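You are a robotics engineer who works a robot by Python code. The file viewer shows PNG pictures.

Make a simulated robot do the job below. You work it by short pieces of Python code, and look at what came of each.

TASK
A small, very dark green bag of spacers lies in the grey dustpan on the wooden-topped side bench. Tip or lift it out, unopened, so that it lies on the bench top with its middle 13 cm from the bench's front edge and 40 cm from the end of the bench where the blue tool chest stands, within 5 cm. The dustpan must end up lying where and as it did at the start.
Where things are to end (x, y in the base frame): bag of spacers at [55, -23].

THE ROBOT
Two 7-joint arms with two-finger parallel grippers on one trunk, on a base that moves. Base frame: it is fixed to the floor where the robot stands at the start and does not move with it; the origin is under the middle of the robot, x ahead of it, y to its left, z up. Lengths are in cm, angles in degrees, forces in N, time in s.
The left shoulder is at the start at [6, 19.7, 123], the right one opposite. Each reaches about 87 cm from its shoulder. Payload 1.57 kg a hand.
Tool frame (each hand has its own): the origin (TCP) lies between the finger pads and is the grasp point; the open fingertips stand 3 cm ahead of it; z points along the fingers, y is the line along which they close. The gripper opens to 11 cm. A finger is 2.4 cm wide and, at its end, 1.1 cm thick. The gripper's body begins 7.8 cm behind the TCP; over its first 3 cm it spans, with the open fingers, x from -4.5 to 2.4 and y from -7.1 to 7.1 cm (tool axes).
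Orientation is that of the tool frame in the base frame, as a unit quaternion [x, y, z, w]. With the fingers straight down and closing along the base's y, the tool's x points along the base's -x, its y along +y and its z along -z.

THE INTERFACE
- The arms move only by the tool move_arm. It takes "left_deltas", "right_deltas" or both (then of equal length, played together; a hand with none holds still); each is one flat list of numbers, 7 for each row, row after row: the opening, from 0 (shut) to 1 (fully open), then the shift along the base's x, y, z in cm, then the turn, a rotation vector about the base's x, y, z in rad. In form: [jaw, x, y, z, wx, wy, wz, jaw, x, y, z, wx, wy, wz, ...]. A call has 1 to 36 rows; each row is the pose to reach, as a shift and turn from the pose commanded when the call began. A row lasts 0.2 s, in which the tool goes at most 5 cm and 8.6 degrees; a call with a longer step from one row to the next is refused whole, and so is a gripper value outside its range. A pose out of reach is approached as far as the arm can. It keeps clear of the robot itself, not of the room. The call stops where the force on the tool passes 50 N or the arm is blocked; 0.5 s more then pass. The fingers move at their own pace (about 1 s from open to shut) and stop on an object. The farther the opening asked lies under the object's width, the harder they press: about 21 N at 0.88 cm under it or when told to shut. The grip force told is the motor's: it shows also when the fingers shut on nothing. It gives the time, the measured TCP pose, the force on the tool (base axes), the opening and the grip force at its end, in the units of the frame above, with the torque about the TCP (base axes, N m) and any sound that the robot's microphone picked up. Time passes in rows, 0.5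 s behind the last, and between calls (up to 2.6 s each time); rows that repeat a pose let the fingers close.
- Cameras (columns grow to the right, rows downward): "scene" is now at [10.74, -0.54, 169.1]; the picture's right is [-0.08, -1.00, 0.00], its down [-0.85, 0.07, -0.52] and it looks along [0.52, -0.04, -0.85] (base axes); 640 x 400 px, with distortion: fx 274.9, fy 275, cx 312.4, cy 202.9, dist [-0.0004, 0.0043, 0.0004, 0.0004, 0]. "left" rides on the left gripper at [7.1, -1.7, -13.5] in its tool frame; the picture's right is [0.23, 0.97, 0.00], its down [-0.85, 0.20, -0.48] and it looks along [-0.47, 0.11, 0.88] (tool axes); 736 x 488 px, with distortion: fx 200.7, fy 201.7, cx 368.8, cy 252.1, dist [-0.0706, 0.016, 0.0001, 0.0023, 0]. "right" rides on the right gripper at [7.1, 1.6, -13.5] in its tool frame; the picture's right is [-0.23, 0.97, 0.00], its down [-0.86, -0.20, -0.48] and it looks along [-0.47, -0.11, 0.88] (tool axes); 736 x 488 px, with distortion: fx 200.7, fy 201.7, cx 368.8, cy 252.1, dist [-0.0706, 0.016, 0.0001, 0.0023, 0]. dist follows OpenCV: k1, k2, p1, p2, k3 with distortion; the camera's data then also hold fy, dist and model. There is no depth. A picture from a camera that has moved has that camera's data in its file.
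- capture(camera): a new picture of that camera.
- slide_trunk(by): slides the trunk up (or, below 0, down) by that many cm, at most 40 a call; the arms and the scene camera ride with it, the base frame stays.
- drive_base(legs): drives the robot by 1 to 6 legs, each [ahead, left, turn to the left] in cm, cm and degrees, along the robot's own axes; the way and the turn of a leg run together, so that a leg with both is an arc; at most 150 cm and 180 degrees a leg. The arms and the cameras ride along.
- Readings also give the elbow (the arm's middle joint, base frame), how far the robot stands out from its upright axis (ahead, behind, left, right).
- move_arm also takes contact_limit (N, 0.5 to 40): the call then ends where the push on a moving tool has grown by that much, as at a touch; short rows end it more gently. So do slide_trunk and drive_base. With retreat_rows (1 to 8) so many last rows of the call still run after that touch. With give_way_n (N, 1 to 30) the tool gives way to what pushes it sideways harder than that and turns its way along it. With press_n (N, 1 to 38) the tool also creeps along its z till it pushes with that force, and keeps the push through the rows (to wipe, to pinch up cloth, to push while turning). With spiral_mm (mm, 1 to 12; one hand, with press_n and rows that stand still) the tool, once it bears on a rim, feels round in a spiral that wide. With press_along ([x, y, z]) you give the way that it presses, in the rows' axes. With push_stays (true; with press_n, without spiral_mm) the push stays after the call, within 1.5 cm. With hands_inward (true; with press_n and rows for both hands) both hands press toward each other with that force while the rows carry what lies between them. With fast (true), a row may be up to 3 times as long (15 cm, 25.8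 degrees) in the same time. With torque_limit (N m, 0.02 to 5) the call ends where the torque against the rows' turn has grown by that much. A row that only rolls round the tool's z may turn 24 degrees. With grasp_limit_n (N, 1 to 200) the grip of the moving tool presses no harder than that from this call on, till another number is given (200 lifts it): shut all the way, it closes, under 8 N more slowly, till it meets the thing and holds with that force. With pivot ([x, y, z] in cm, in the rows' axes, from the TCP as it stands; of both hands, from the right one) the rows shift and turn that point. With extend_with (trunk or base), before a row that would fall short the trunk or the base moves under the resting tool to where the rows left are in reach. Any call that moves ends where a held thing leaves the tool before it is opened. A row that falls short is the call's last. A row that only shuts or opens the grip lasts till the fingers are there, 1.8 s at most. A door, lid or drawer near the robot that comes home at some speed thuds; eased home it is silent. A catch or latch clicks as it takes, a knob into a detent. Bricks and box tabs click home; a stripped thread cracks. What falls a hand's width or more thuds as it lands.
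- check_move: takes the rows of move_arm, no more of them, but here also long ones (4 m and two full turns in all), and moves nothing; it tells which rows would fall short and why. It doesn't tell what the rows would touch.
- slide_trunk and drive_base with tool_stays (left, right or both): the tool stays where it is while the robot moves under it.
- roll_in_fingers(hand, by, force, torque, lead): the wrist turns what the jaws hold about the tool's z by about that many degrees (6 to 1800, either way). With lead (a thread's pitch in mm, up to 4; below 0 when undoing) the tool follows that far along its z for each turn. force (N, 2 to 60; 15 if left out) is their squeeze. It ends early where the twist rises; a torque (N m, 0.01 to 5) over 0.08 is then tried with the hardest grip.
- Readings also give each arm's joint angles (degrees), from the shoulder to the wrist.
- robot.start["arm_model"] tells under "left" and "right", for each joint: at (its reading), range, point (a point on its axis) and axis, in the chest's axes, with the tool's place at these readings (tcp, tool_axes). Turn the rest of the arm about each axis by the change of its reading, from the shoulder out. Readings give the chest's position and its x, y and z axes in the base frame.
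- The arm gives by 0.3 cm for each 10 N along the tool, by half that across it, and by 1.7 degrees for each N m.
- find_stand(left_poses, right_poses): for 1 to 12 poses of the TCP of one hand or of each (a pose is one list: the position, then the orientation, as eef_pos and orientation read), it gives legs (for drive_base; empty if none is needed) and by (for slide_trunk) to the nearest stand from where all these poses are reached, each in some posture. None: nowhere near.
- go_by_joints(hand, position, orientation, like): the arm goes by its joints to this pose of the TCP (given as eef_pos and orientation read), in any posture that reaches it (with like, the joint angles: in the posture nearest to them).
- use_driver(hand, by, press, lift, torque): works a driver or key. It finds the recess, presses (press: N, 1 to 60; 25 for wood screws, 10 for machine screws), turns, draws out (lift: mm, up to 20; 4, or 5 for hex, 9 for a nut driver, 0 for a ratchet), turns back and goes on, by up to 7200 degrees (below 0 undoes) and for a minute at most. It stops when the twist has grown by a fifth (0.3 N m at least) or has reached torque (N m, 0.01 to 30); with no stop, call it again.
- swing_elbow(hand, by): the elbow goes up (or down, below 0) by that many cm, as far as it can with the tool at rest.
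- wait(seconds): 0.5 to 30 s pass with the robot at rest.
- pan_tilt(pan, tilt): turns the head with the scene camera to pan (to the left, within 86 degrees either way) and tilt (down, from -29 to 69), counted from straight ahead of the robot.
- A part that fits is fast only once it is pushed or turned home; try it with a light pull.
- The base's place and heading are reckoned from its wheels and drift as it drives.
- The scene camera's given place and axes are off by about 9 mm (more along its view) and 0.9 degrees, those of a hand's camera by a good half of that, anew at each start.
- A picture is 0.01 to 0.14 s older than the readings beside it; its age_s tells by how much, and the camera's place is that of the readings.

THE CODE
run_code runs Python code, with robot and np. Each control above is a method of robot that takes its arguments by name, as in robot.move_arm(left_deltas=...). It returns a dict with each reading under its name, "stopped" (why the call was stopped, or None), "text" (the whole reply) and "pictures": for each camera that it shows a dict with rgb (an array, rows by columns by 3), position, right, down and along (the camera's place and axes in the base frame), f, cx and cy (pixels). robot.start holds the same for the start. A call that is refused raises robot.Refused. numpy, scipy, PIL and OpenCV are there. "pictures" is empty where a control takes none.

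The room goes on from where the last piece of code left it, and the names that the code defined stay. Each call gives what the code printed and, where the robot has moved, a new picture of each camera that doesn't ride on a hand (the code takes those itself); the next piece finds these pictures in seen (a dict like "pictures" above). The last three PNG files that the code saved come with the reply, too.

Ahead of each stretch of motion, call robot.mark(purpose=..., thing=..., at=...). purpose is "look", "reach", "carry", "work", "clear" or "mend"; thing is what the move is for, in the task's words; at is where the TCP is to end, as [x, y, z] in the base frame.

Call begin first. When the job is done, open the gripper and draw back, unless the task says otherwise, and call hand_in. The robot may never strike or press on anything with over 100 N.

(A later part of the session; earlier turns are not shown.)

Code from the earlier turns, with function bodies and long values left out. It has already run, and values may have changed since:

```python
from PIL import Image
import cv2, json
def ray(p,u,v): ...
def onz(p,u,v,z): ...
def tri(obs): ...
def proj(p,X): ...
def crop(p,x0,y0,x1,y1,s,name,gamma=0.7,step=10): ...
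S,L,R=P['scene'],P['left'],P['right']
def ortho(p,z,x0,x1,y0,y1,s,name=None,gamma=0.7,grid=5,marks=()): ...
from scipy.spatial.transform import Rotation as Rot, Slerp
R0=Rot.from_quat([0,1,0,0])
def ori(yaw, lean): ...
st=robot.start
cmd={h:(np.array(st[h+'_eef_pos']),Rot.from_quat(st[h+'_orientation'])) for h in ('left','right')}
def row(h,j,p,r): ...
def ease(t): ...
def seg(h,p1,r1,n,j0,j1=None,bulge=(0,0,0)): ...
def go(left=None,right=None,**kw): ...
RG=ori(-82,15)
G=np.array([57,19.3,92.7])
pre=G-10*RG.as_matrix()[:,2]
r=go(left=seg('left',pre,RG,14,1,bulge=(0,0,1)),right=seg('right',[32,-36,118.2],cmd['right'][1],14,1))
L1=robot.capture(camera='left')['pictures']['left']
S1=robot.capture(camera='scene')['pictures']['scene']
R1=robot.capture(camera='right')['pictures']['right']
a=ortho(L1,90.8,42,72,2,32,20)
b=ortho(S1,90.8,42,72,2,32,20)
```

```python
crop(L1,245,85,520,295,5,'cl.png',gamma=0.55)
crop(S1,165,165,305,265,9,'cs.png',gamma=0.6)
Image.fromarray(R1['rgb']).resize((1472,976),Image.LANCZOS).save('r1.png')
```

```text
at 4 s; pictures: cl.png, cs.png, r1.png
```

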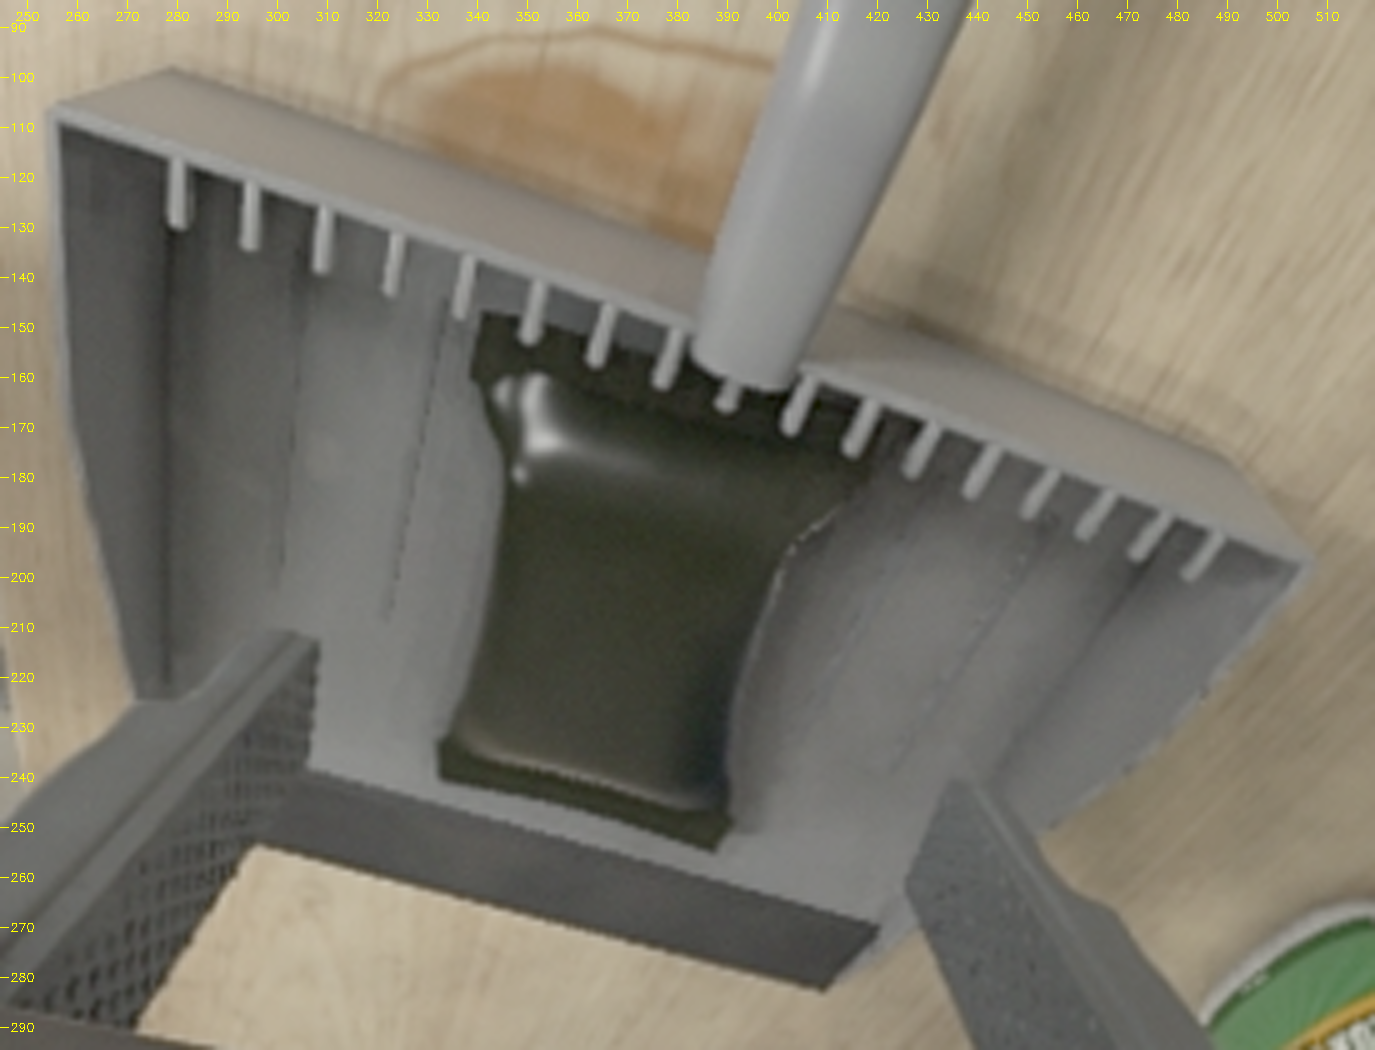

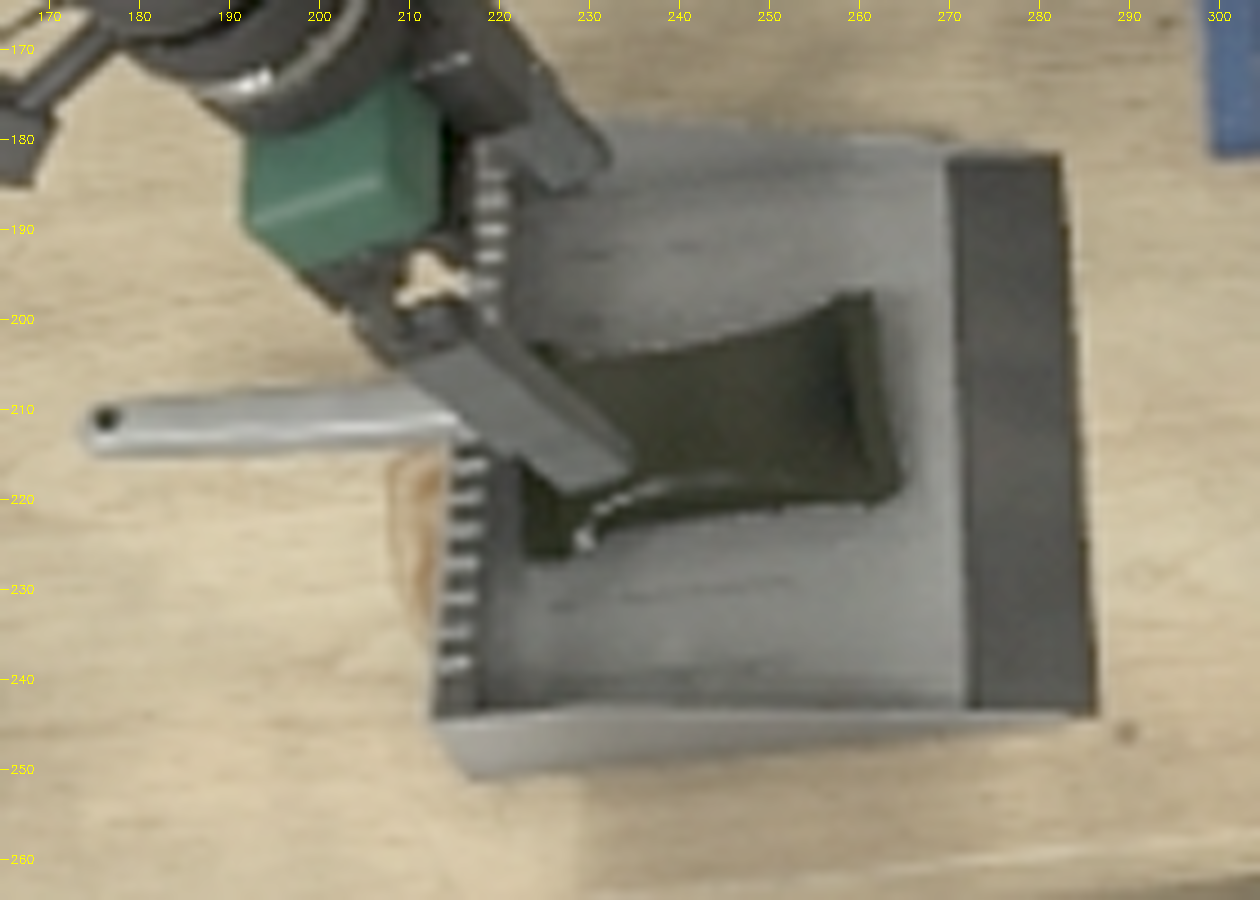

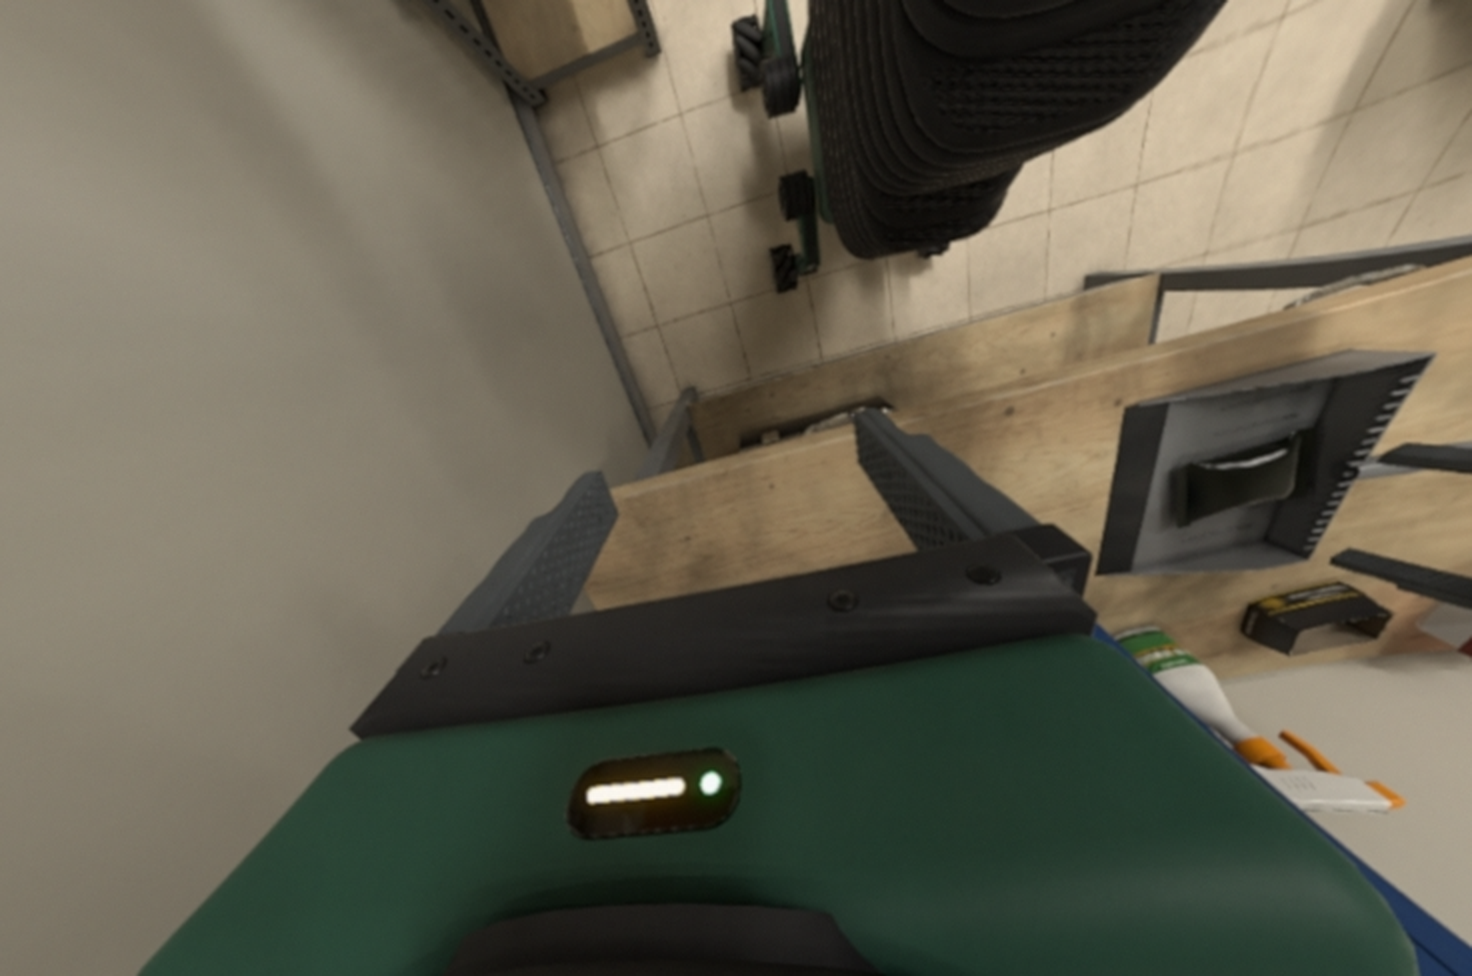

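```python
print('back top near',tri([(L,396,211),(R,574.5,186.7),(L1,254.5,106),(R1,717.5,176.5)]))
print('back bottom near',tri([(L,393,202),(R,555,182),(L1,279,98.5)]))
print('back top far',tri([(R,555,285),(L1,507,196.5),(S,217.8,179)]))
print('lip far',tri([(S1,282,182),(L1,409.5,283),(R1,548.5,287)]))
print('lip far inner',tri([(S1,269.8,182),(L1,420.3,270),(R1,566,286)]))
print('bag far right',tri([(S1,261,197),(L,302.5,279),(L1,387.7,255)]))
print('bag near right',tri([(S1,264.5,219),(L1,332.3,240)]))
print('bag near left',tri([(S1,222.6,226.5),(L,374,243),(R,548,219.5),(L1,340.5,147)]))
print('bag near left2',tri([(L,366,241.7),(R,539,220.5),(L1,338.7,160)]))
print('tooth tip',tri([(L,385.7,222.3),(R,566.5,198.5),(L1,280.3,130)]))
for z in (90.3,90.8,91.3):
    print(z,'waist',onz(L1,344,198,z).round(1),onz(L1,396.5,207,z).round(1))
crop(R1,540,165,730,295,7,'cr.png',gamma=0.55)
# fingertips as calibration check
p,rr=np.array(r['left_eef_pos']),Rot.from_quat(r['left_orientation'])
for sx in (1.2,-1.2):
    for sy in (-5.5,5.5): print(sx,sy,proj(L1,p+rr.apply([sx,sy,3])).round(1))
```

```text
back top near (array([44.09, 26.23, 94.46]), [np.float64(0.32), np.float64(0.2), np.float64(0.17), np.float64(0.1)])
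back bottom near (array([44.12, 26.33, 89.58]), [np.float64(0.22), np.float64(0.13), np.float64(0.2)])
back top far (array([68.47, 27.32, 94.23]), [np.float64(0.32), np.float64(0.59), np.float64(0.5)])
lip far (array([69.17,  5.97, 89.82]), [np.float64(0.74), np.float64(0.69), np.float64(0.21)])
lip far inner (array([69.08, 10.22, 90.37]), [np.float64(0.72), np.float64(0.43), np.float64(0.34)])
bag far right (array([61.99, 12.84, 91.73]), [np.float64(0.57), np.float64(0.35), np.float64(0.43)])
bag near right (array([53.62, 11.4 , 90.92]), [np.float64(0.26), np.float64(0.26)])
bag near left (array([51.47, 24.66, 91.47]), [np.float64(0.16), np.float64(0.33), np.float64(0.08), np.float64(0.19)])
bag near left2 (array([51.66, 23.23, 91.05]), [np.float64(0.38), np.float64(0.26), np.float64(0.26)])
tooth tip (array([46.26, 25.17, 94.39]), [np.float64(0.32), np.float64(0.21), np.float64(0.26)])
90.3 waist [53.6 18.2 90.3] [60.4 19.7 90.3]
90.8 waist [53.6 18.5 90.8] [60.2 19.9 90.8]
91.3 waist [53.6 18.8 91.3] [60.1 20.2 91.3]
1.2 -5.5 [[306.3 209.8]]
1.2 5.5 [[429.1 236.6]]
-1.2 -5.5 [[304.1 235.3]]
-1.2 5.5 [[420.  259.1]]
at 4 s; pictures: cr.png
```

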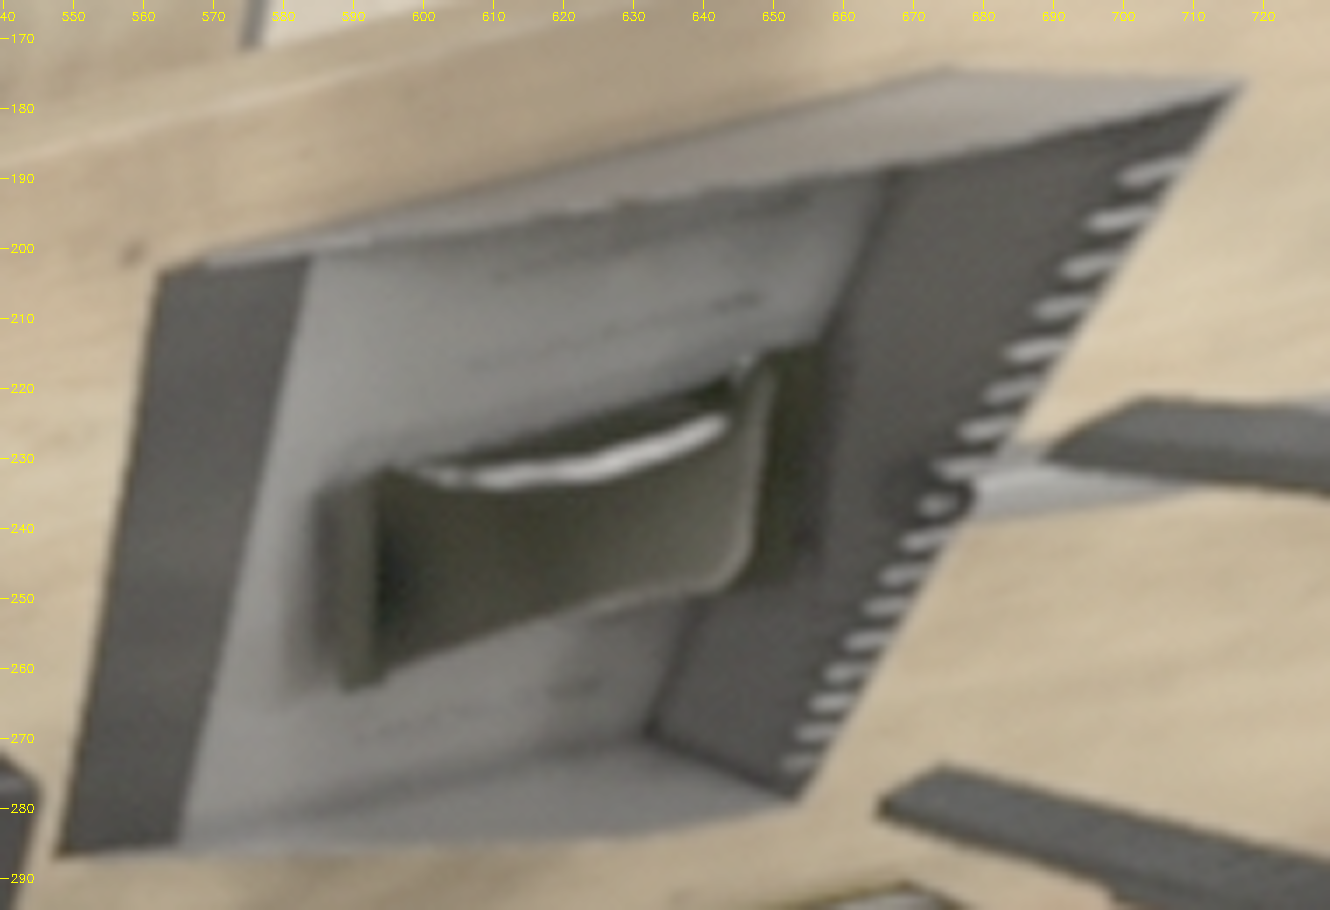

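```python
cmd['left']=(np.array(r['left_eef_pos']),Rot.from_quat(r['left_orientation']))
RG=ori(-81,15); G=np.array([56.8,19.25,93.15])
robot.mark(purpose='reach',thing='bag of spacers',at=[float(v) for v in G])
r=go(left=seg('left',G,RG,8,1,0.88),contact_limit=4)
L2=robot.capture(camera='left')['pictures']['left']
Image.fromarray(((L2['rgb']/255.)**0.65*255).astype(np.uint8)).resize((1472,976),Image.LANCZOS).save('l1.png')
R2=robot.capture(camera='right')['pictures']['right']
crop(R2,540,165,730,295,7,'cr.png',gamma=0.55)
```

```text
t: 8.8
left_eef_pos: [57.12, 19.39, 93.6]
left_orientation: [0.647, 0.752, -0.084, 0.097]
left_ft_force: [-0.1, -0.6, 1.0]
left_torque: [0.0, -0.01, -0.03]
left_gripper_width: 9.7
left_grip_force: 0.0
left_joint angles: [20.4, 56.3, 20.6, 84.7, -3.5, 40.9, -87.4]
left_elbow: [32.25, 28.29, 137.75]
right_eef_pos: [32.13, -35.92, 118.4]
right_orientation: [0.001, 1.0, -0.001, 0.0]
right_ft_force: [0.8, 0.0, 0.3]
right_torque: [0.0, -0.05, 0.02]
right_gripper_width: 10.97
right_grip_force: 0.1
right_joint angles: [8.5, -3.8, -22.8, 121.6, -1.7, 61.9, -30.4]
right_elbow: [6.98, -21.17, 154.1]
left joints allow a turn about the tool's z of: [120.0, -300.0]
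trunk travel left (down, up): [-72.5, 26.5]
robot x, y, heading: [-0.0, -0.01, 0.0]
stands out: [63.6, 28.9, 34.4, 43.1]
chest position: [0.29, -0.04, 122.99]
chest axes: [[1.0, 0.0, -0.0021], [0.0, 1.0, 0.0], [0.0021, 0.0, 1.0]]
head pan, tilt: [-4.5, 58.6]
stopped in row 8 (left hand): the force on the tool changed by as much as was asked; the commanded pose now lies on the row's line, as far along as the tool got
at 9 s; pictures: scene, l1.png, cr.png
```

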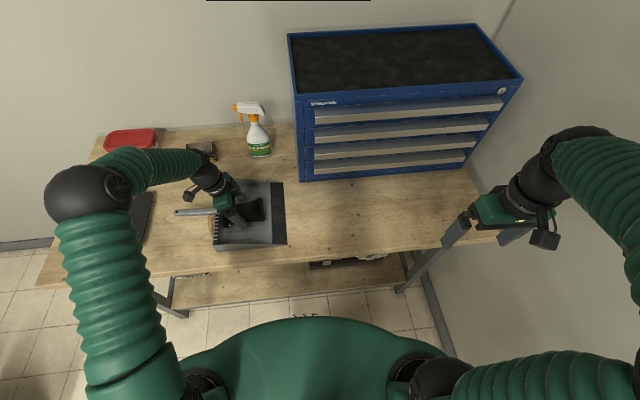

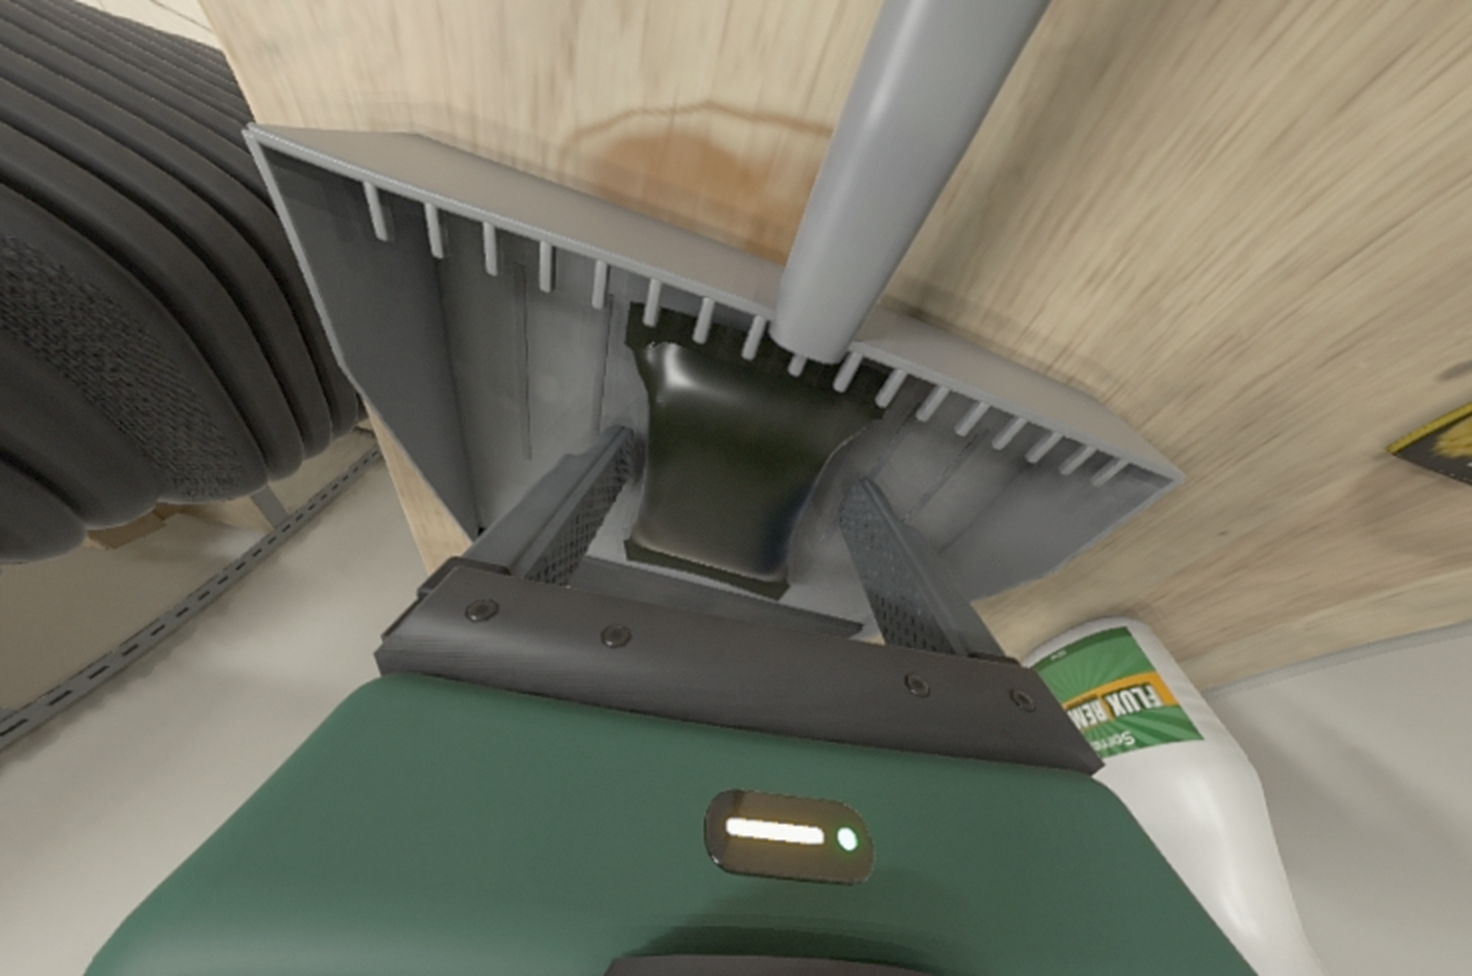

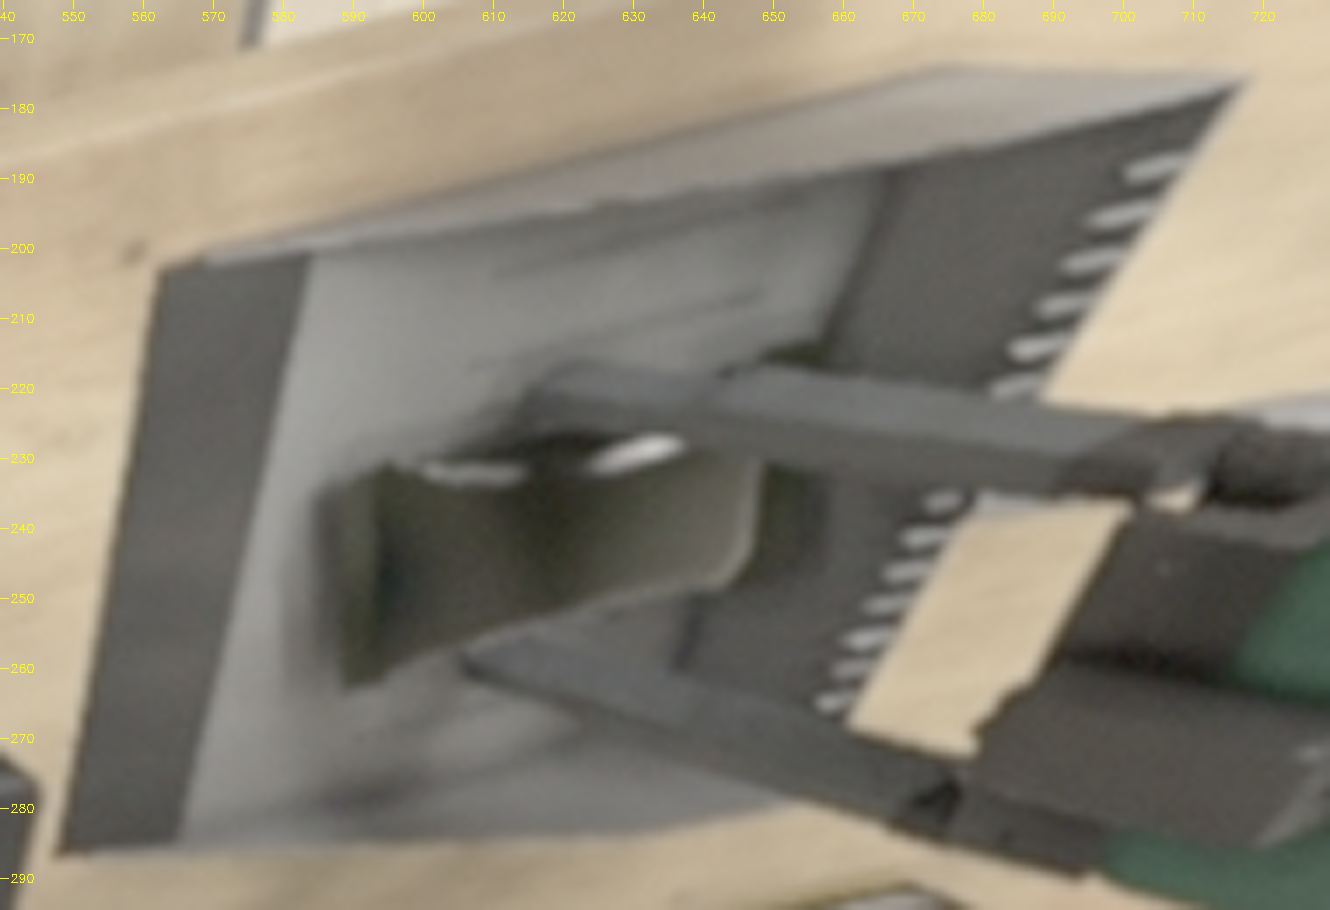

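```python
print('waist',onz(L2,323.5,222,91.6).round(1),onz(L2,410,238,91.6).round(1))
p0,r0=cmd['left']
G2=p0+[-0.35,-0.05,0.12]
r=go(left=[(0.88,G2,r0),(0,G2,r0),(0,G2,r0),(0,G2,r0)],grasp_limit_n=12)
L3=robot.capture(camera='left')['pictures']['left']
Image.fromarray(((L3['rgb']/255.)**0.65*255).astype(np.uint8)).resize((1472,976),Image.LANCZOS).save('l1.png')
R3=robot.capture(camera='right')['pictures']['right']
crop(R3,540,165,730,295,7,'cr.png',gamma=0.55)
```

```text
waist [53.1 19.2 91.6] [60.2 20.6 91.6]
t: 13.0
left_eef_pos: [56.57, 19.33, 93.88]
left_orientation: [0.647, 0.752, -0.082, 0.099]
left_ft_force: [-1.0, 0.6, 8.1]
left_mean force: [-0.37, 0.32, 7.03]
left_torque: [-0.04, -0.02, -0.04]
left_gripper_width: 2.67
left_grip_force: 10.6
left_joint angles: [20.8, 55.3, 20.9, 86.2, -3.4, 40.1, -87.5]
left_elbow: [31.95, 28.03, 137.96]
right_eef_pos: [32.07, -36.09, 118.31]
right_orientation: [0.001, 1.0, 0.0, 0.0]
right_ft_force: [0.1, -0.2, -0.2]
right_mean force: [0.01, 0.17, 0.04]
right_torque: [0.03, 0.0, -0.01]
right_gripper_width: 10.97
right_grip_force: 0.1
right_joint angles: [8.5, -3.7, -22.8, 121.5, -1.7, 61.9, -30.4]
right_elbow: [6.98, -21.17, 154.1]
left joints allow a turn about the tool's z of: [120.0, -300.0]
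trunk travel left (down, up): [-72.5, 26.5]
robot x, y, heading: [0.01, -0.01, 0.0]
stands out: [62.2, 28.9, 34.4, 43.2]
chest position: [0.08, 0.01, 122.92]
chest axes: [[1.0, 0.0, -0.0009], [0.0, 1.0, 0.0004], [0.0009, -0.0004, 1.0]]
head pan, tilt: [-4.5, 58.6]
at 13 s; pictures: scene, l1.png, cr.png
```

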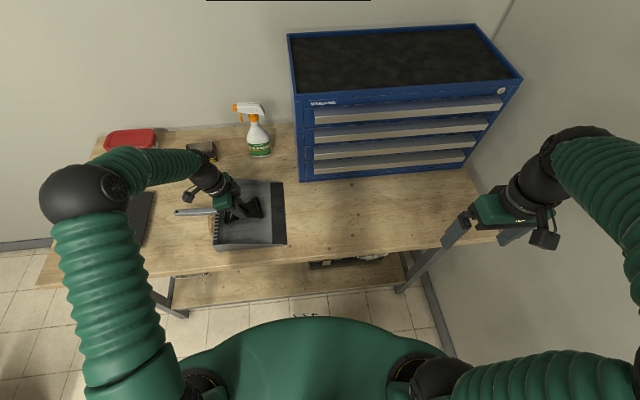

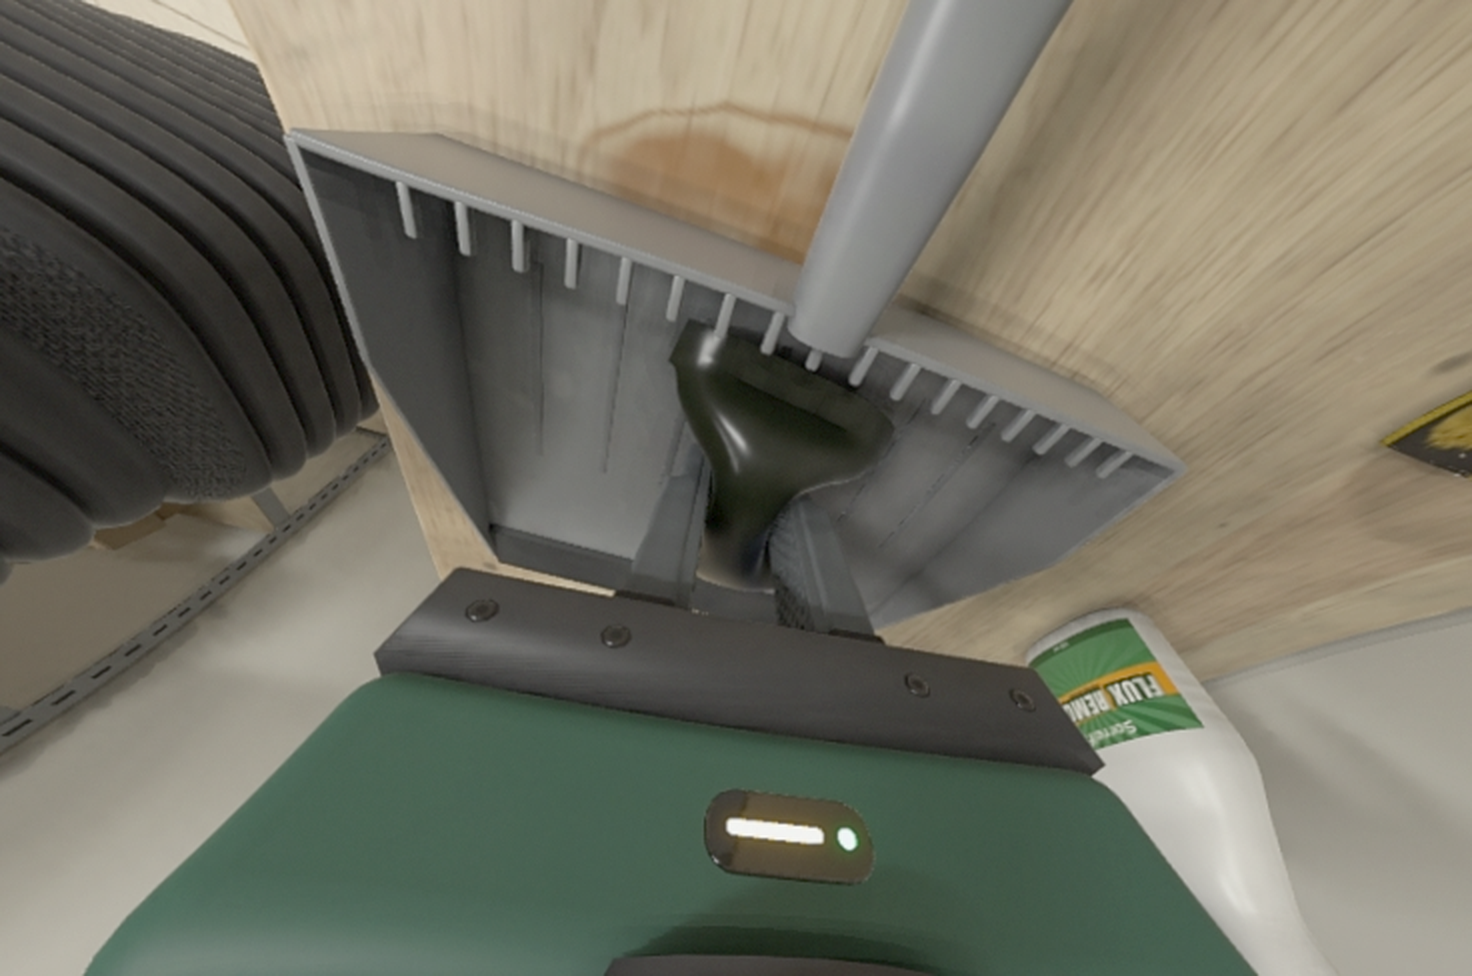

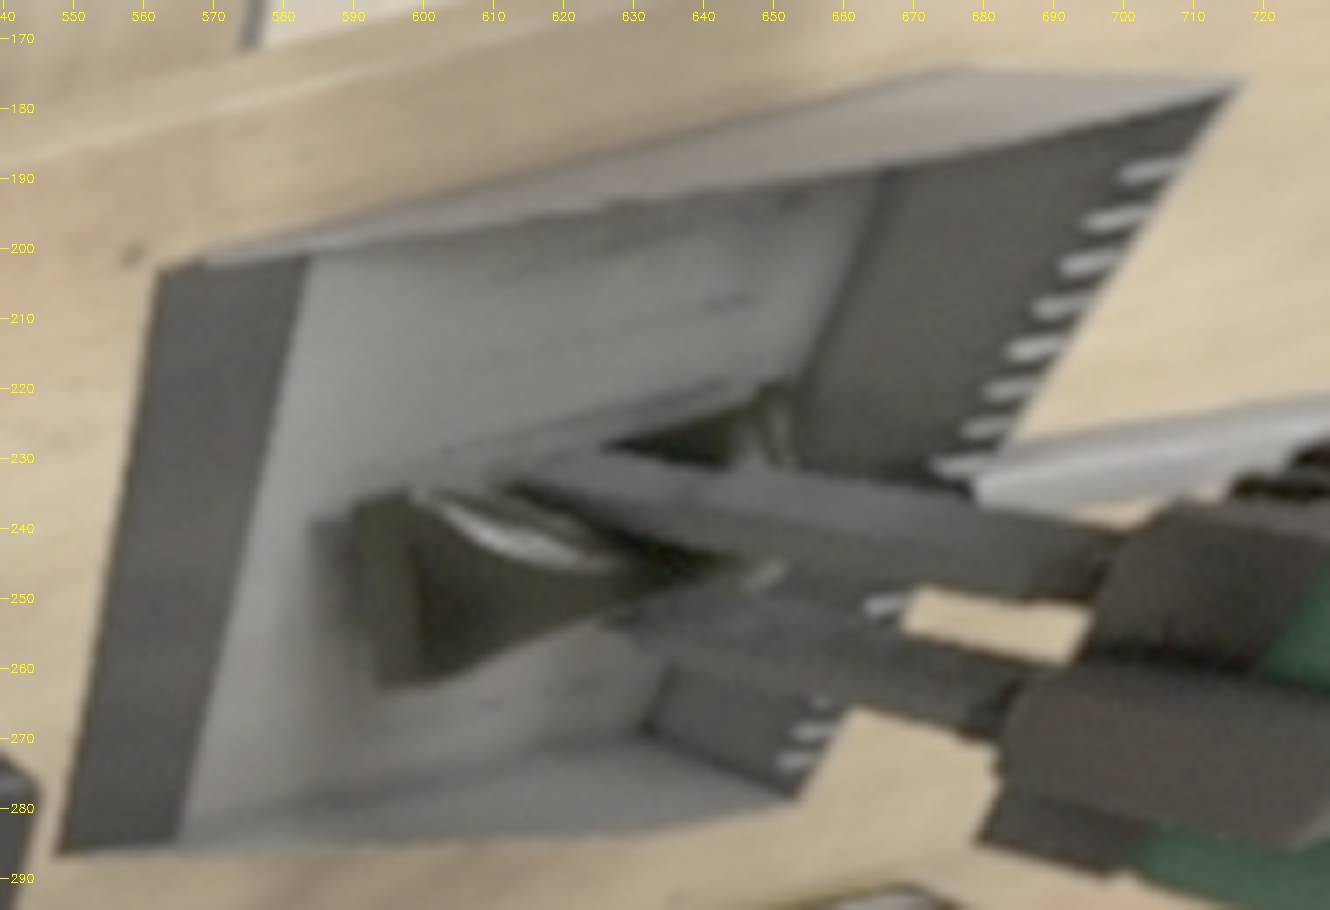

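```python
p0,r0=cmd['left']
robot.mark(purpose='carry',thing='bag of spacers',at=[55.0,-23.0,93.5])
W=[(0,p0+np.array(d),r0) for d in [(0,0,0.5),(0.05,-0.4,1.2),(0.15,-1.4,2.0),(0.25,-2.8,3.2),(0.3,-4.2,4.8),(0.3,-5.4,6.2),(0.3,-6.2,7.0)]]
r=go(left=W)
L4=robot.capture(camera='left')['pictures']['left']
Image.fromarray(((L4['rgb']/255.)**0.65*255).astype(np.uint8)).resize((1472,976),Image.LANCZOS).save('l1.png')
R4=robot.capture(camera='right')['pictures']['right']
crop(R4,540,165,736,315,7,'cr.png',gamma=0.55)
S4=robot.capture(camera='scene')['pictures']['scene']
crop(S4,165,145,315,265,8,'cs.png',gamma=0.6)
```

```text
t: 14.9
left_eef_pos: [57.11, 13.17, 100.88]
left_orientation: [0.647, 0.752, -0.085, 0.096]
left_ft_force: [0.7, -0.4, -0.3]
left_torque: [-0.02, 0.04, 0.01]
left_gripper_width: 2.38
left_grip_force: 10.5
left_joint angles: [14.6, 47.1, 22.2, 86.7, -2.1, 46.0, -79.4]
left_elbow: [30.42, 24.77, 141.61]
right_eef_pos: [32.1, -36.11, 118.26]
right_orientation: [0.001, 1.0, 0.0, 0.0]
right_ft_force: [0.3, 0.1, -0.2]
right_torque: [0.02, 0.0, 0.0]
right_gripper_width: 10.97
right_grip_force: 0.1
right_joint angles: [8.5, -3.8, -22.8, 121.6, -1.7, 61.9, -30.4]
right_elbow: [6.98, -21.17, 154.1]
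left joints allow a turn about the tool's z of: [130.0, -280.0]
trunk travel left (down, up): [-72.5, 26.5]
robot x, y, heading: [0.01, -0.01, 0.0]
stands out: [62.6, 28.9, 30.8, 43.2]
chest position: [0.23, -0.07, 122.99]
chest axes: [[1.0, 0.0, -0.0021], [0.0, 1.0, 0.0004], [0.0021, -0.0004, 1.0]]
head pan, tilt: [-4.5, 58.6]
at 16 s; pictures: scene, l1.png, cr.png, cs.png
```

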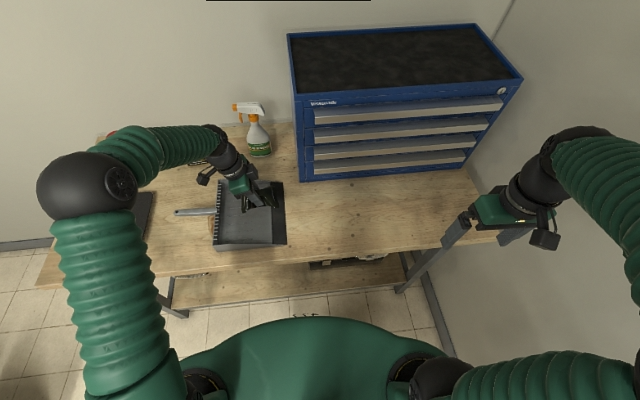

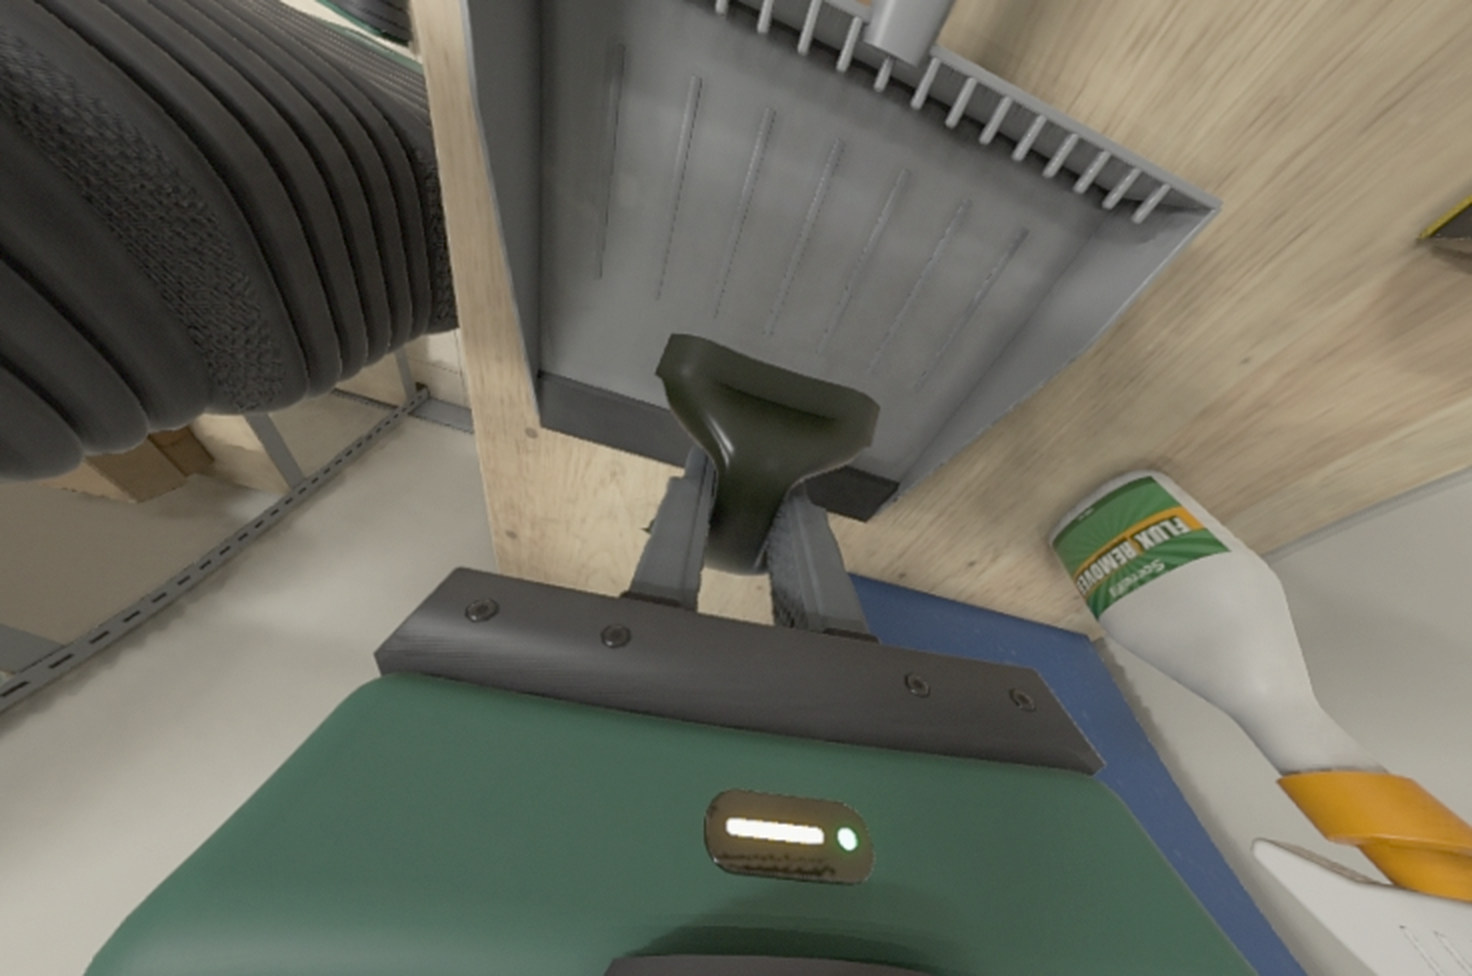

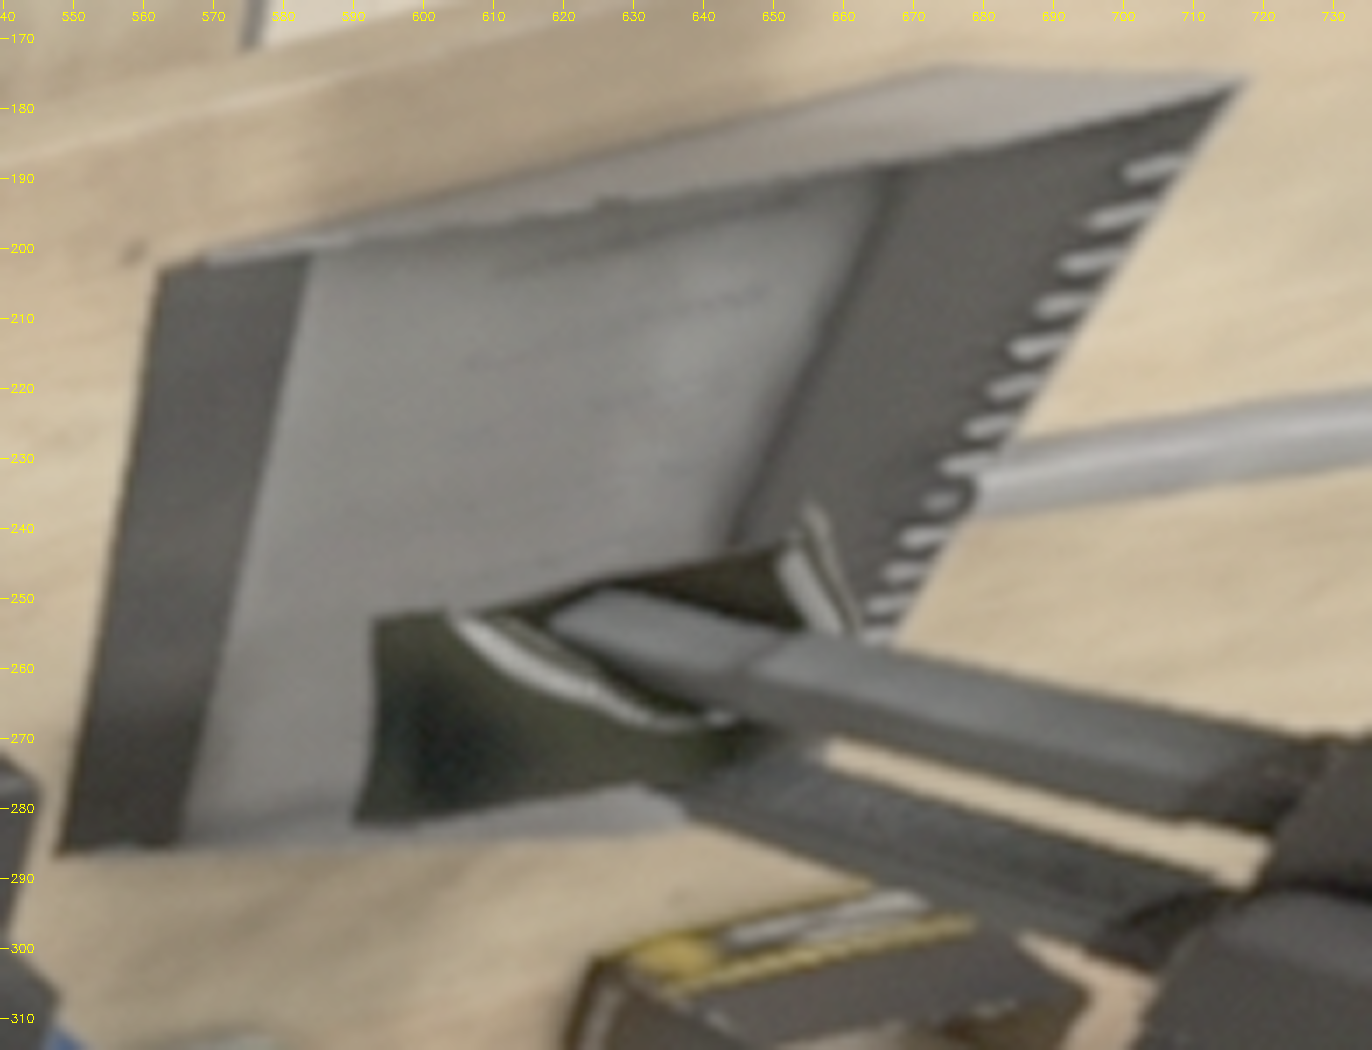

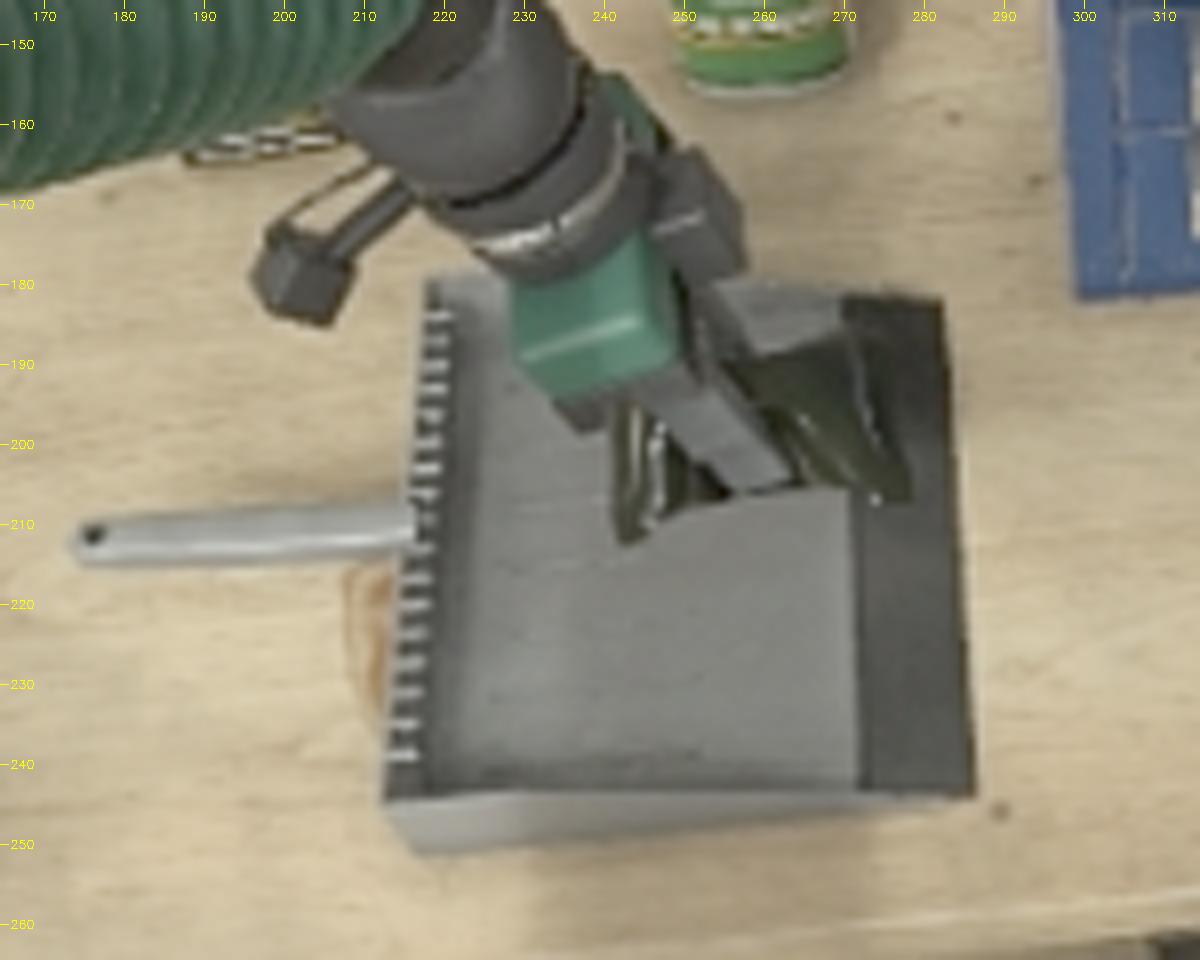

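```python
RT=ori(-48,15); T=np.array([54.6,-22.8,93.3])
W=seg('left',T+[0,0,3.2],RT,16,0,bulge=(-2,0,2.5))
print(robot.check_move(left_deltas=sum([row('left',*x) for x in W+[(0,T,RT)]],[]))['text'])
robot.mark(purpose='carry',thing='bag of spacers',at=[float(v) for v in T])
r=go(left=W)
if r['stopped'] is None and r['left_gripper_width']>1.2 and np.linalg.norm(np.array(r['left_eef_pos'])-(T+[0,0,3.2]))<1.2:
    r=go(left=seg('left',T,RT,5,0),contact_limit=3)
L5=robot.capture(camera='left')['pictures']['left']
Image.fromarray(((L5['rgb']/255.)**0.65*255).astype(np.uint8)).resize((1472,976),Image.LANCZOS).save('l1.png')
R5=robot.capture(camera='right')['pictures']['right']
Image.fromarray(((R5['rgb']/255.)**0.65*255).astype(np.uint8)).resize((1472,976),Image.LANCZOS).save('r1.png')
```

```text
every row is in reach
t: 23.9
left_eef_pos: [54.6, -22.69, 96.46]
left_orientation: [0.402, 0.906, -0.054, 0.119]
left_ft_force: [-0.6, -0.1, -0.4]
left_torque: [0.0, -0.02, -0.02]
left_gripper_width: 1.73
left_grip_force: 10.9
left_joint angles: [-27.1, 67.7, 28.8, 56.7, -32.5, 46.9, 7.7]
left_elbow: [31.78, 4.38, 132.04]
right_eef_pos: [32.34, -36.24, 118.35]
right_orientation: [0.001, 1.0, 0.0, 0.0]
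right_ft_force: [0.1, 0.5, -0.3]
right_torque: [0.0, 0.01, -0.02]
right_gripper_width: 10.97
right_grip_force: 0.0
right_joint angles: [8.4, -3.9, -22.7, 121.8, -1.8, 61.7, -30.2]
right_elbow: [7.01, -21.11, 154.43]
left joints allow a turn about the tool's z of: [190.0, 0.0]
trunk travel left (down, up): [-72.5, 26.5]
robot x, y, heading: [0.01, -0.01, 0.0]
stands out: [58.9, 29.0, 28.5, 43.3]
chest position: [0.27, -0.27, 122.94]
chest axes: [[1.0, 0.0, -0.002], [0.0, 1.0, 0.0019], [0.002, -0.0019, 1.0]]
head pan, tilt: [-4.5, 58.6]
t: 25.4
left_eef_pos: [54.56, -22.47, 95.34]
left_orientation: [0.402, 0.906, -0.053, 0.118]
left_ft_force: [0.3, 0.1, 0.8]
left_torque: [0.0, -0.01, -0.02]
left_gripper_width: 1.73
left_grip_force: 11.4
left_joint angles: [-27.3, 68.9, 28.3, 56.4, -32.6, 46.0, 7.5]
left_elbow: [31.91, 4.16, 131.64]
right_eef_pos: [32.35, -36.23, 118.34]
right_orientation: [0.001, 1.0, 0.0, 0.0]
right_ft_force: [0.1, 0.1, -0.2]
right_torque: [-0.01, -0.02, -0.01]
right_gripper_width: 10.97
right_grip_force: 0.0
right_joint angles: [8.4, -3.8, -22.7, 121.8, -1.8, 61.7, -30.2]
right_elbow: [7.24, -21.47, 154.2]
left joints allow a turn about the tool's z of: [190.0, 0.0]
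trunk travel left (down, up): [-72.6, 26.4]
robot x, y, heading: [0.01, -0.01, 0.0]
stands out: [58.9, 29.0, 28.5, 43.3]
chest position: [0.27, -0.25, 122.94]
chest axes: [[1.0, 0.0, -0.002], [0.0, 1.0, 0.0018], [0.002, -0.0018, 1.0]]
head pan, tilt: [-4.5, 58.6]
stopped in row 4 (left hand): the force on the tool changed by as much as was asked; the commanded pose now lies on the row's line, as far along as the tool got
at 25 s; pictures: scene, l1.png, r1.png
```

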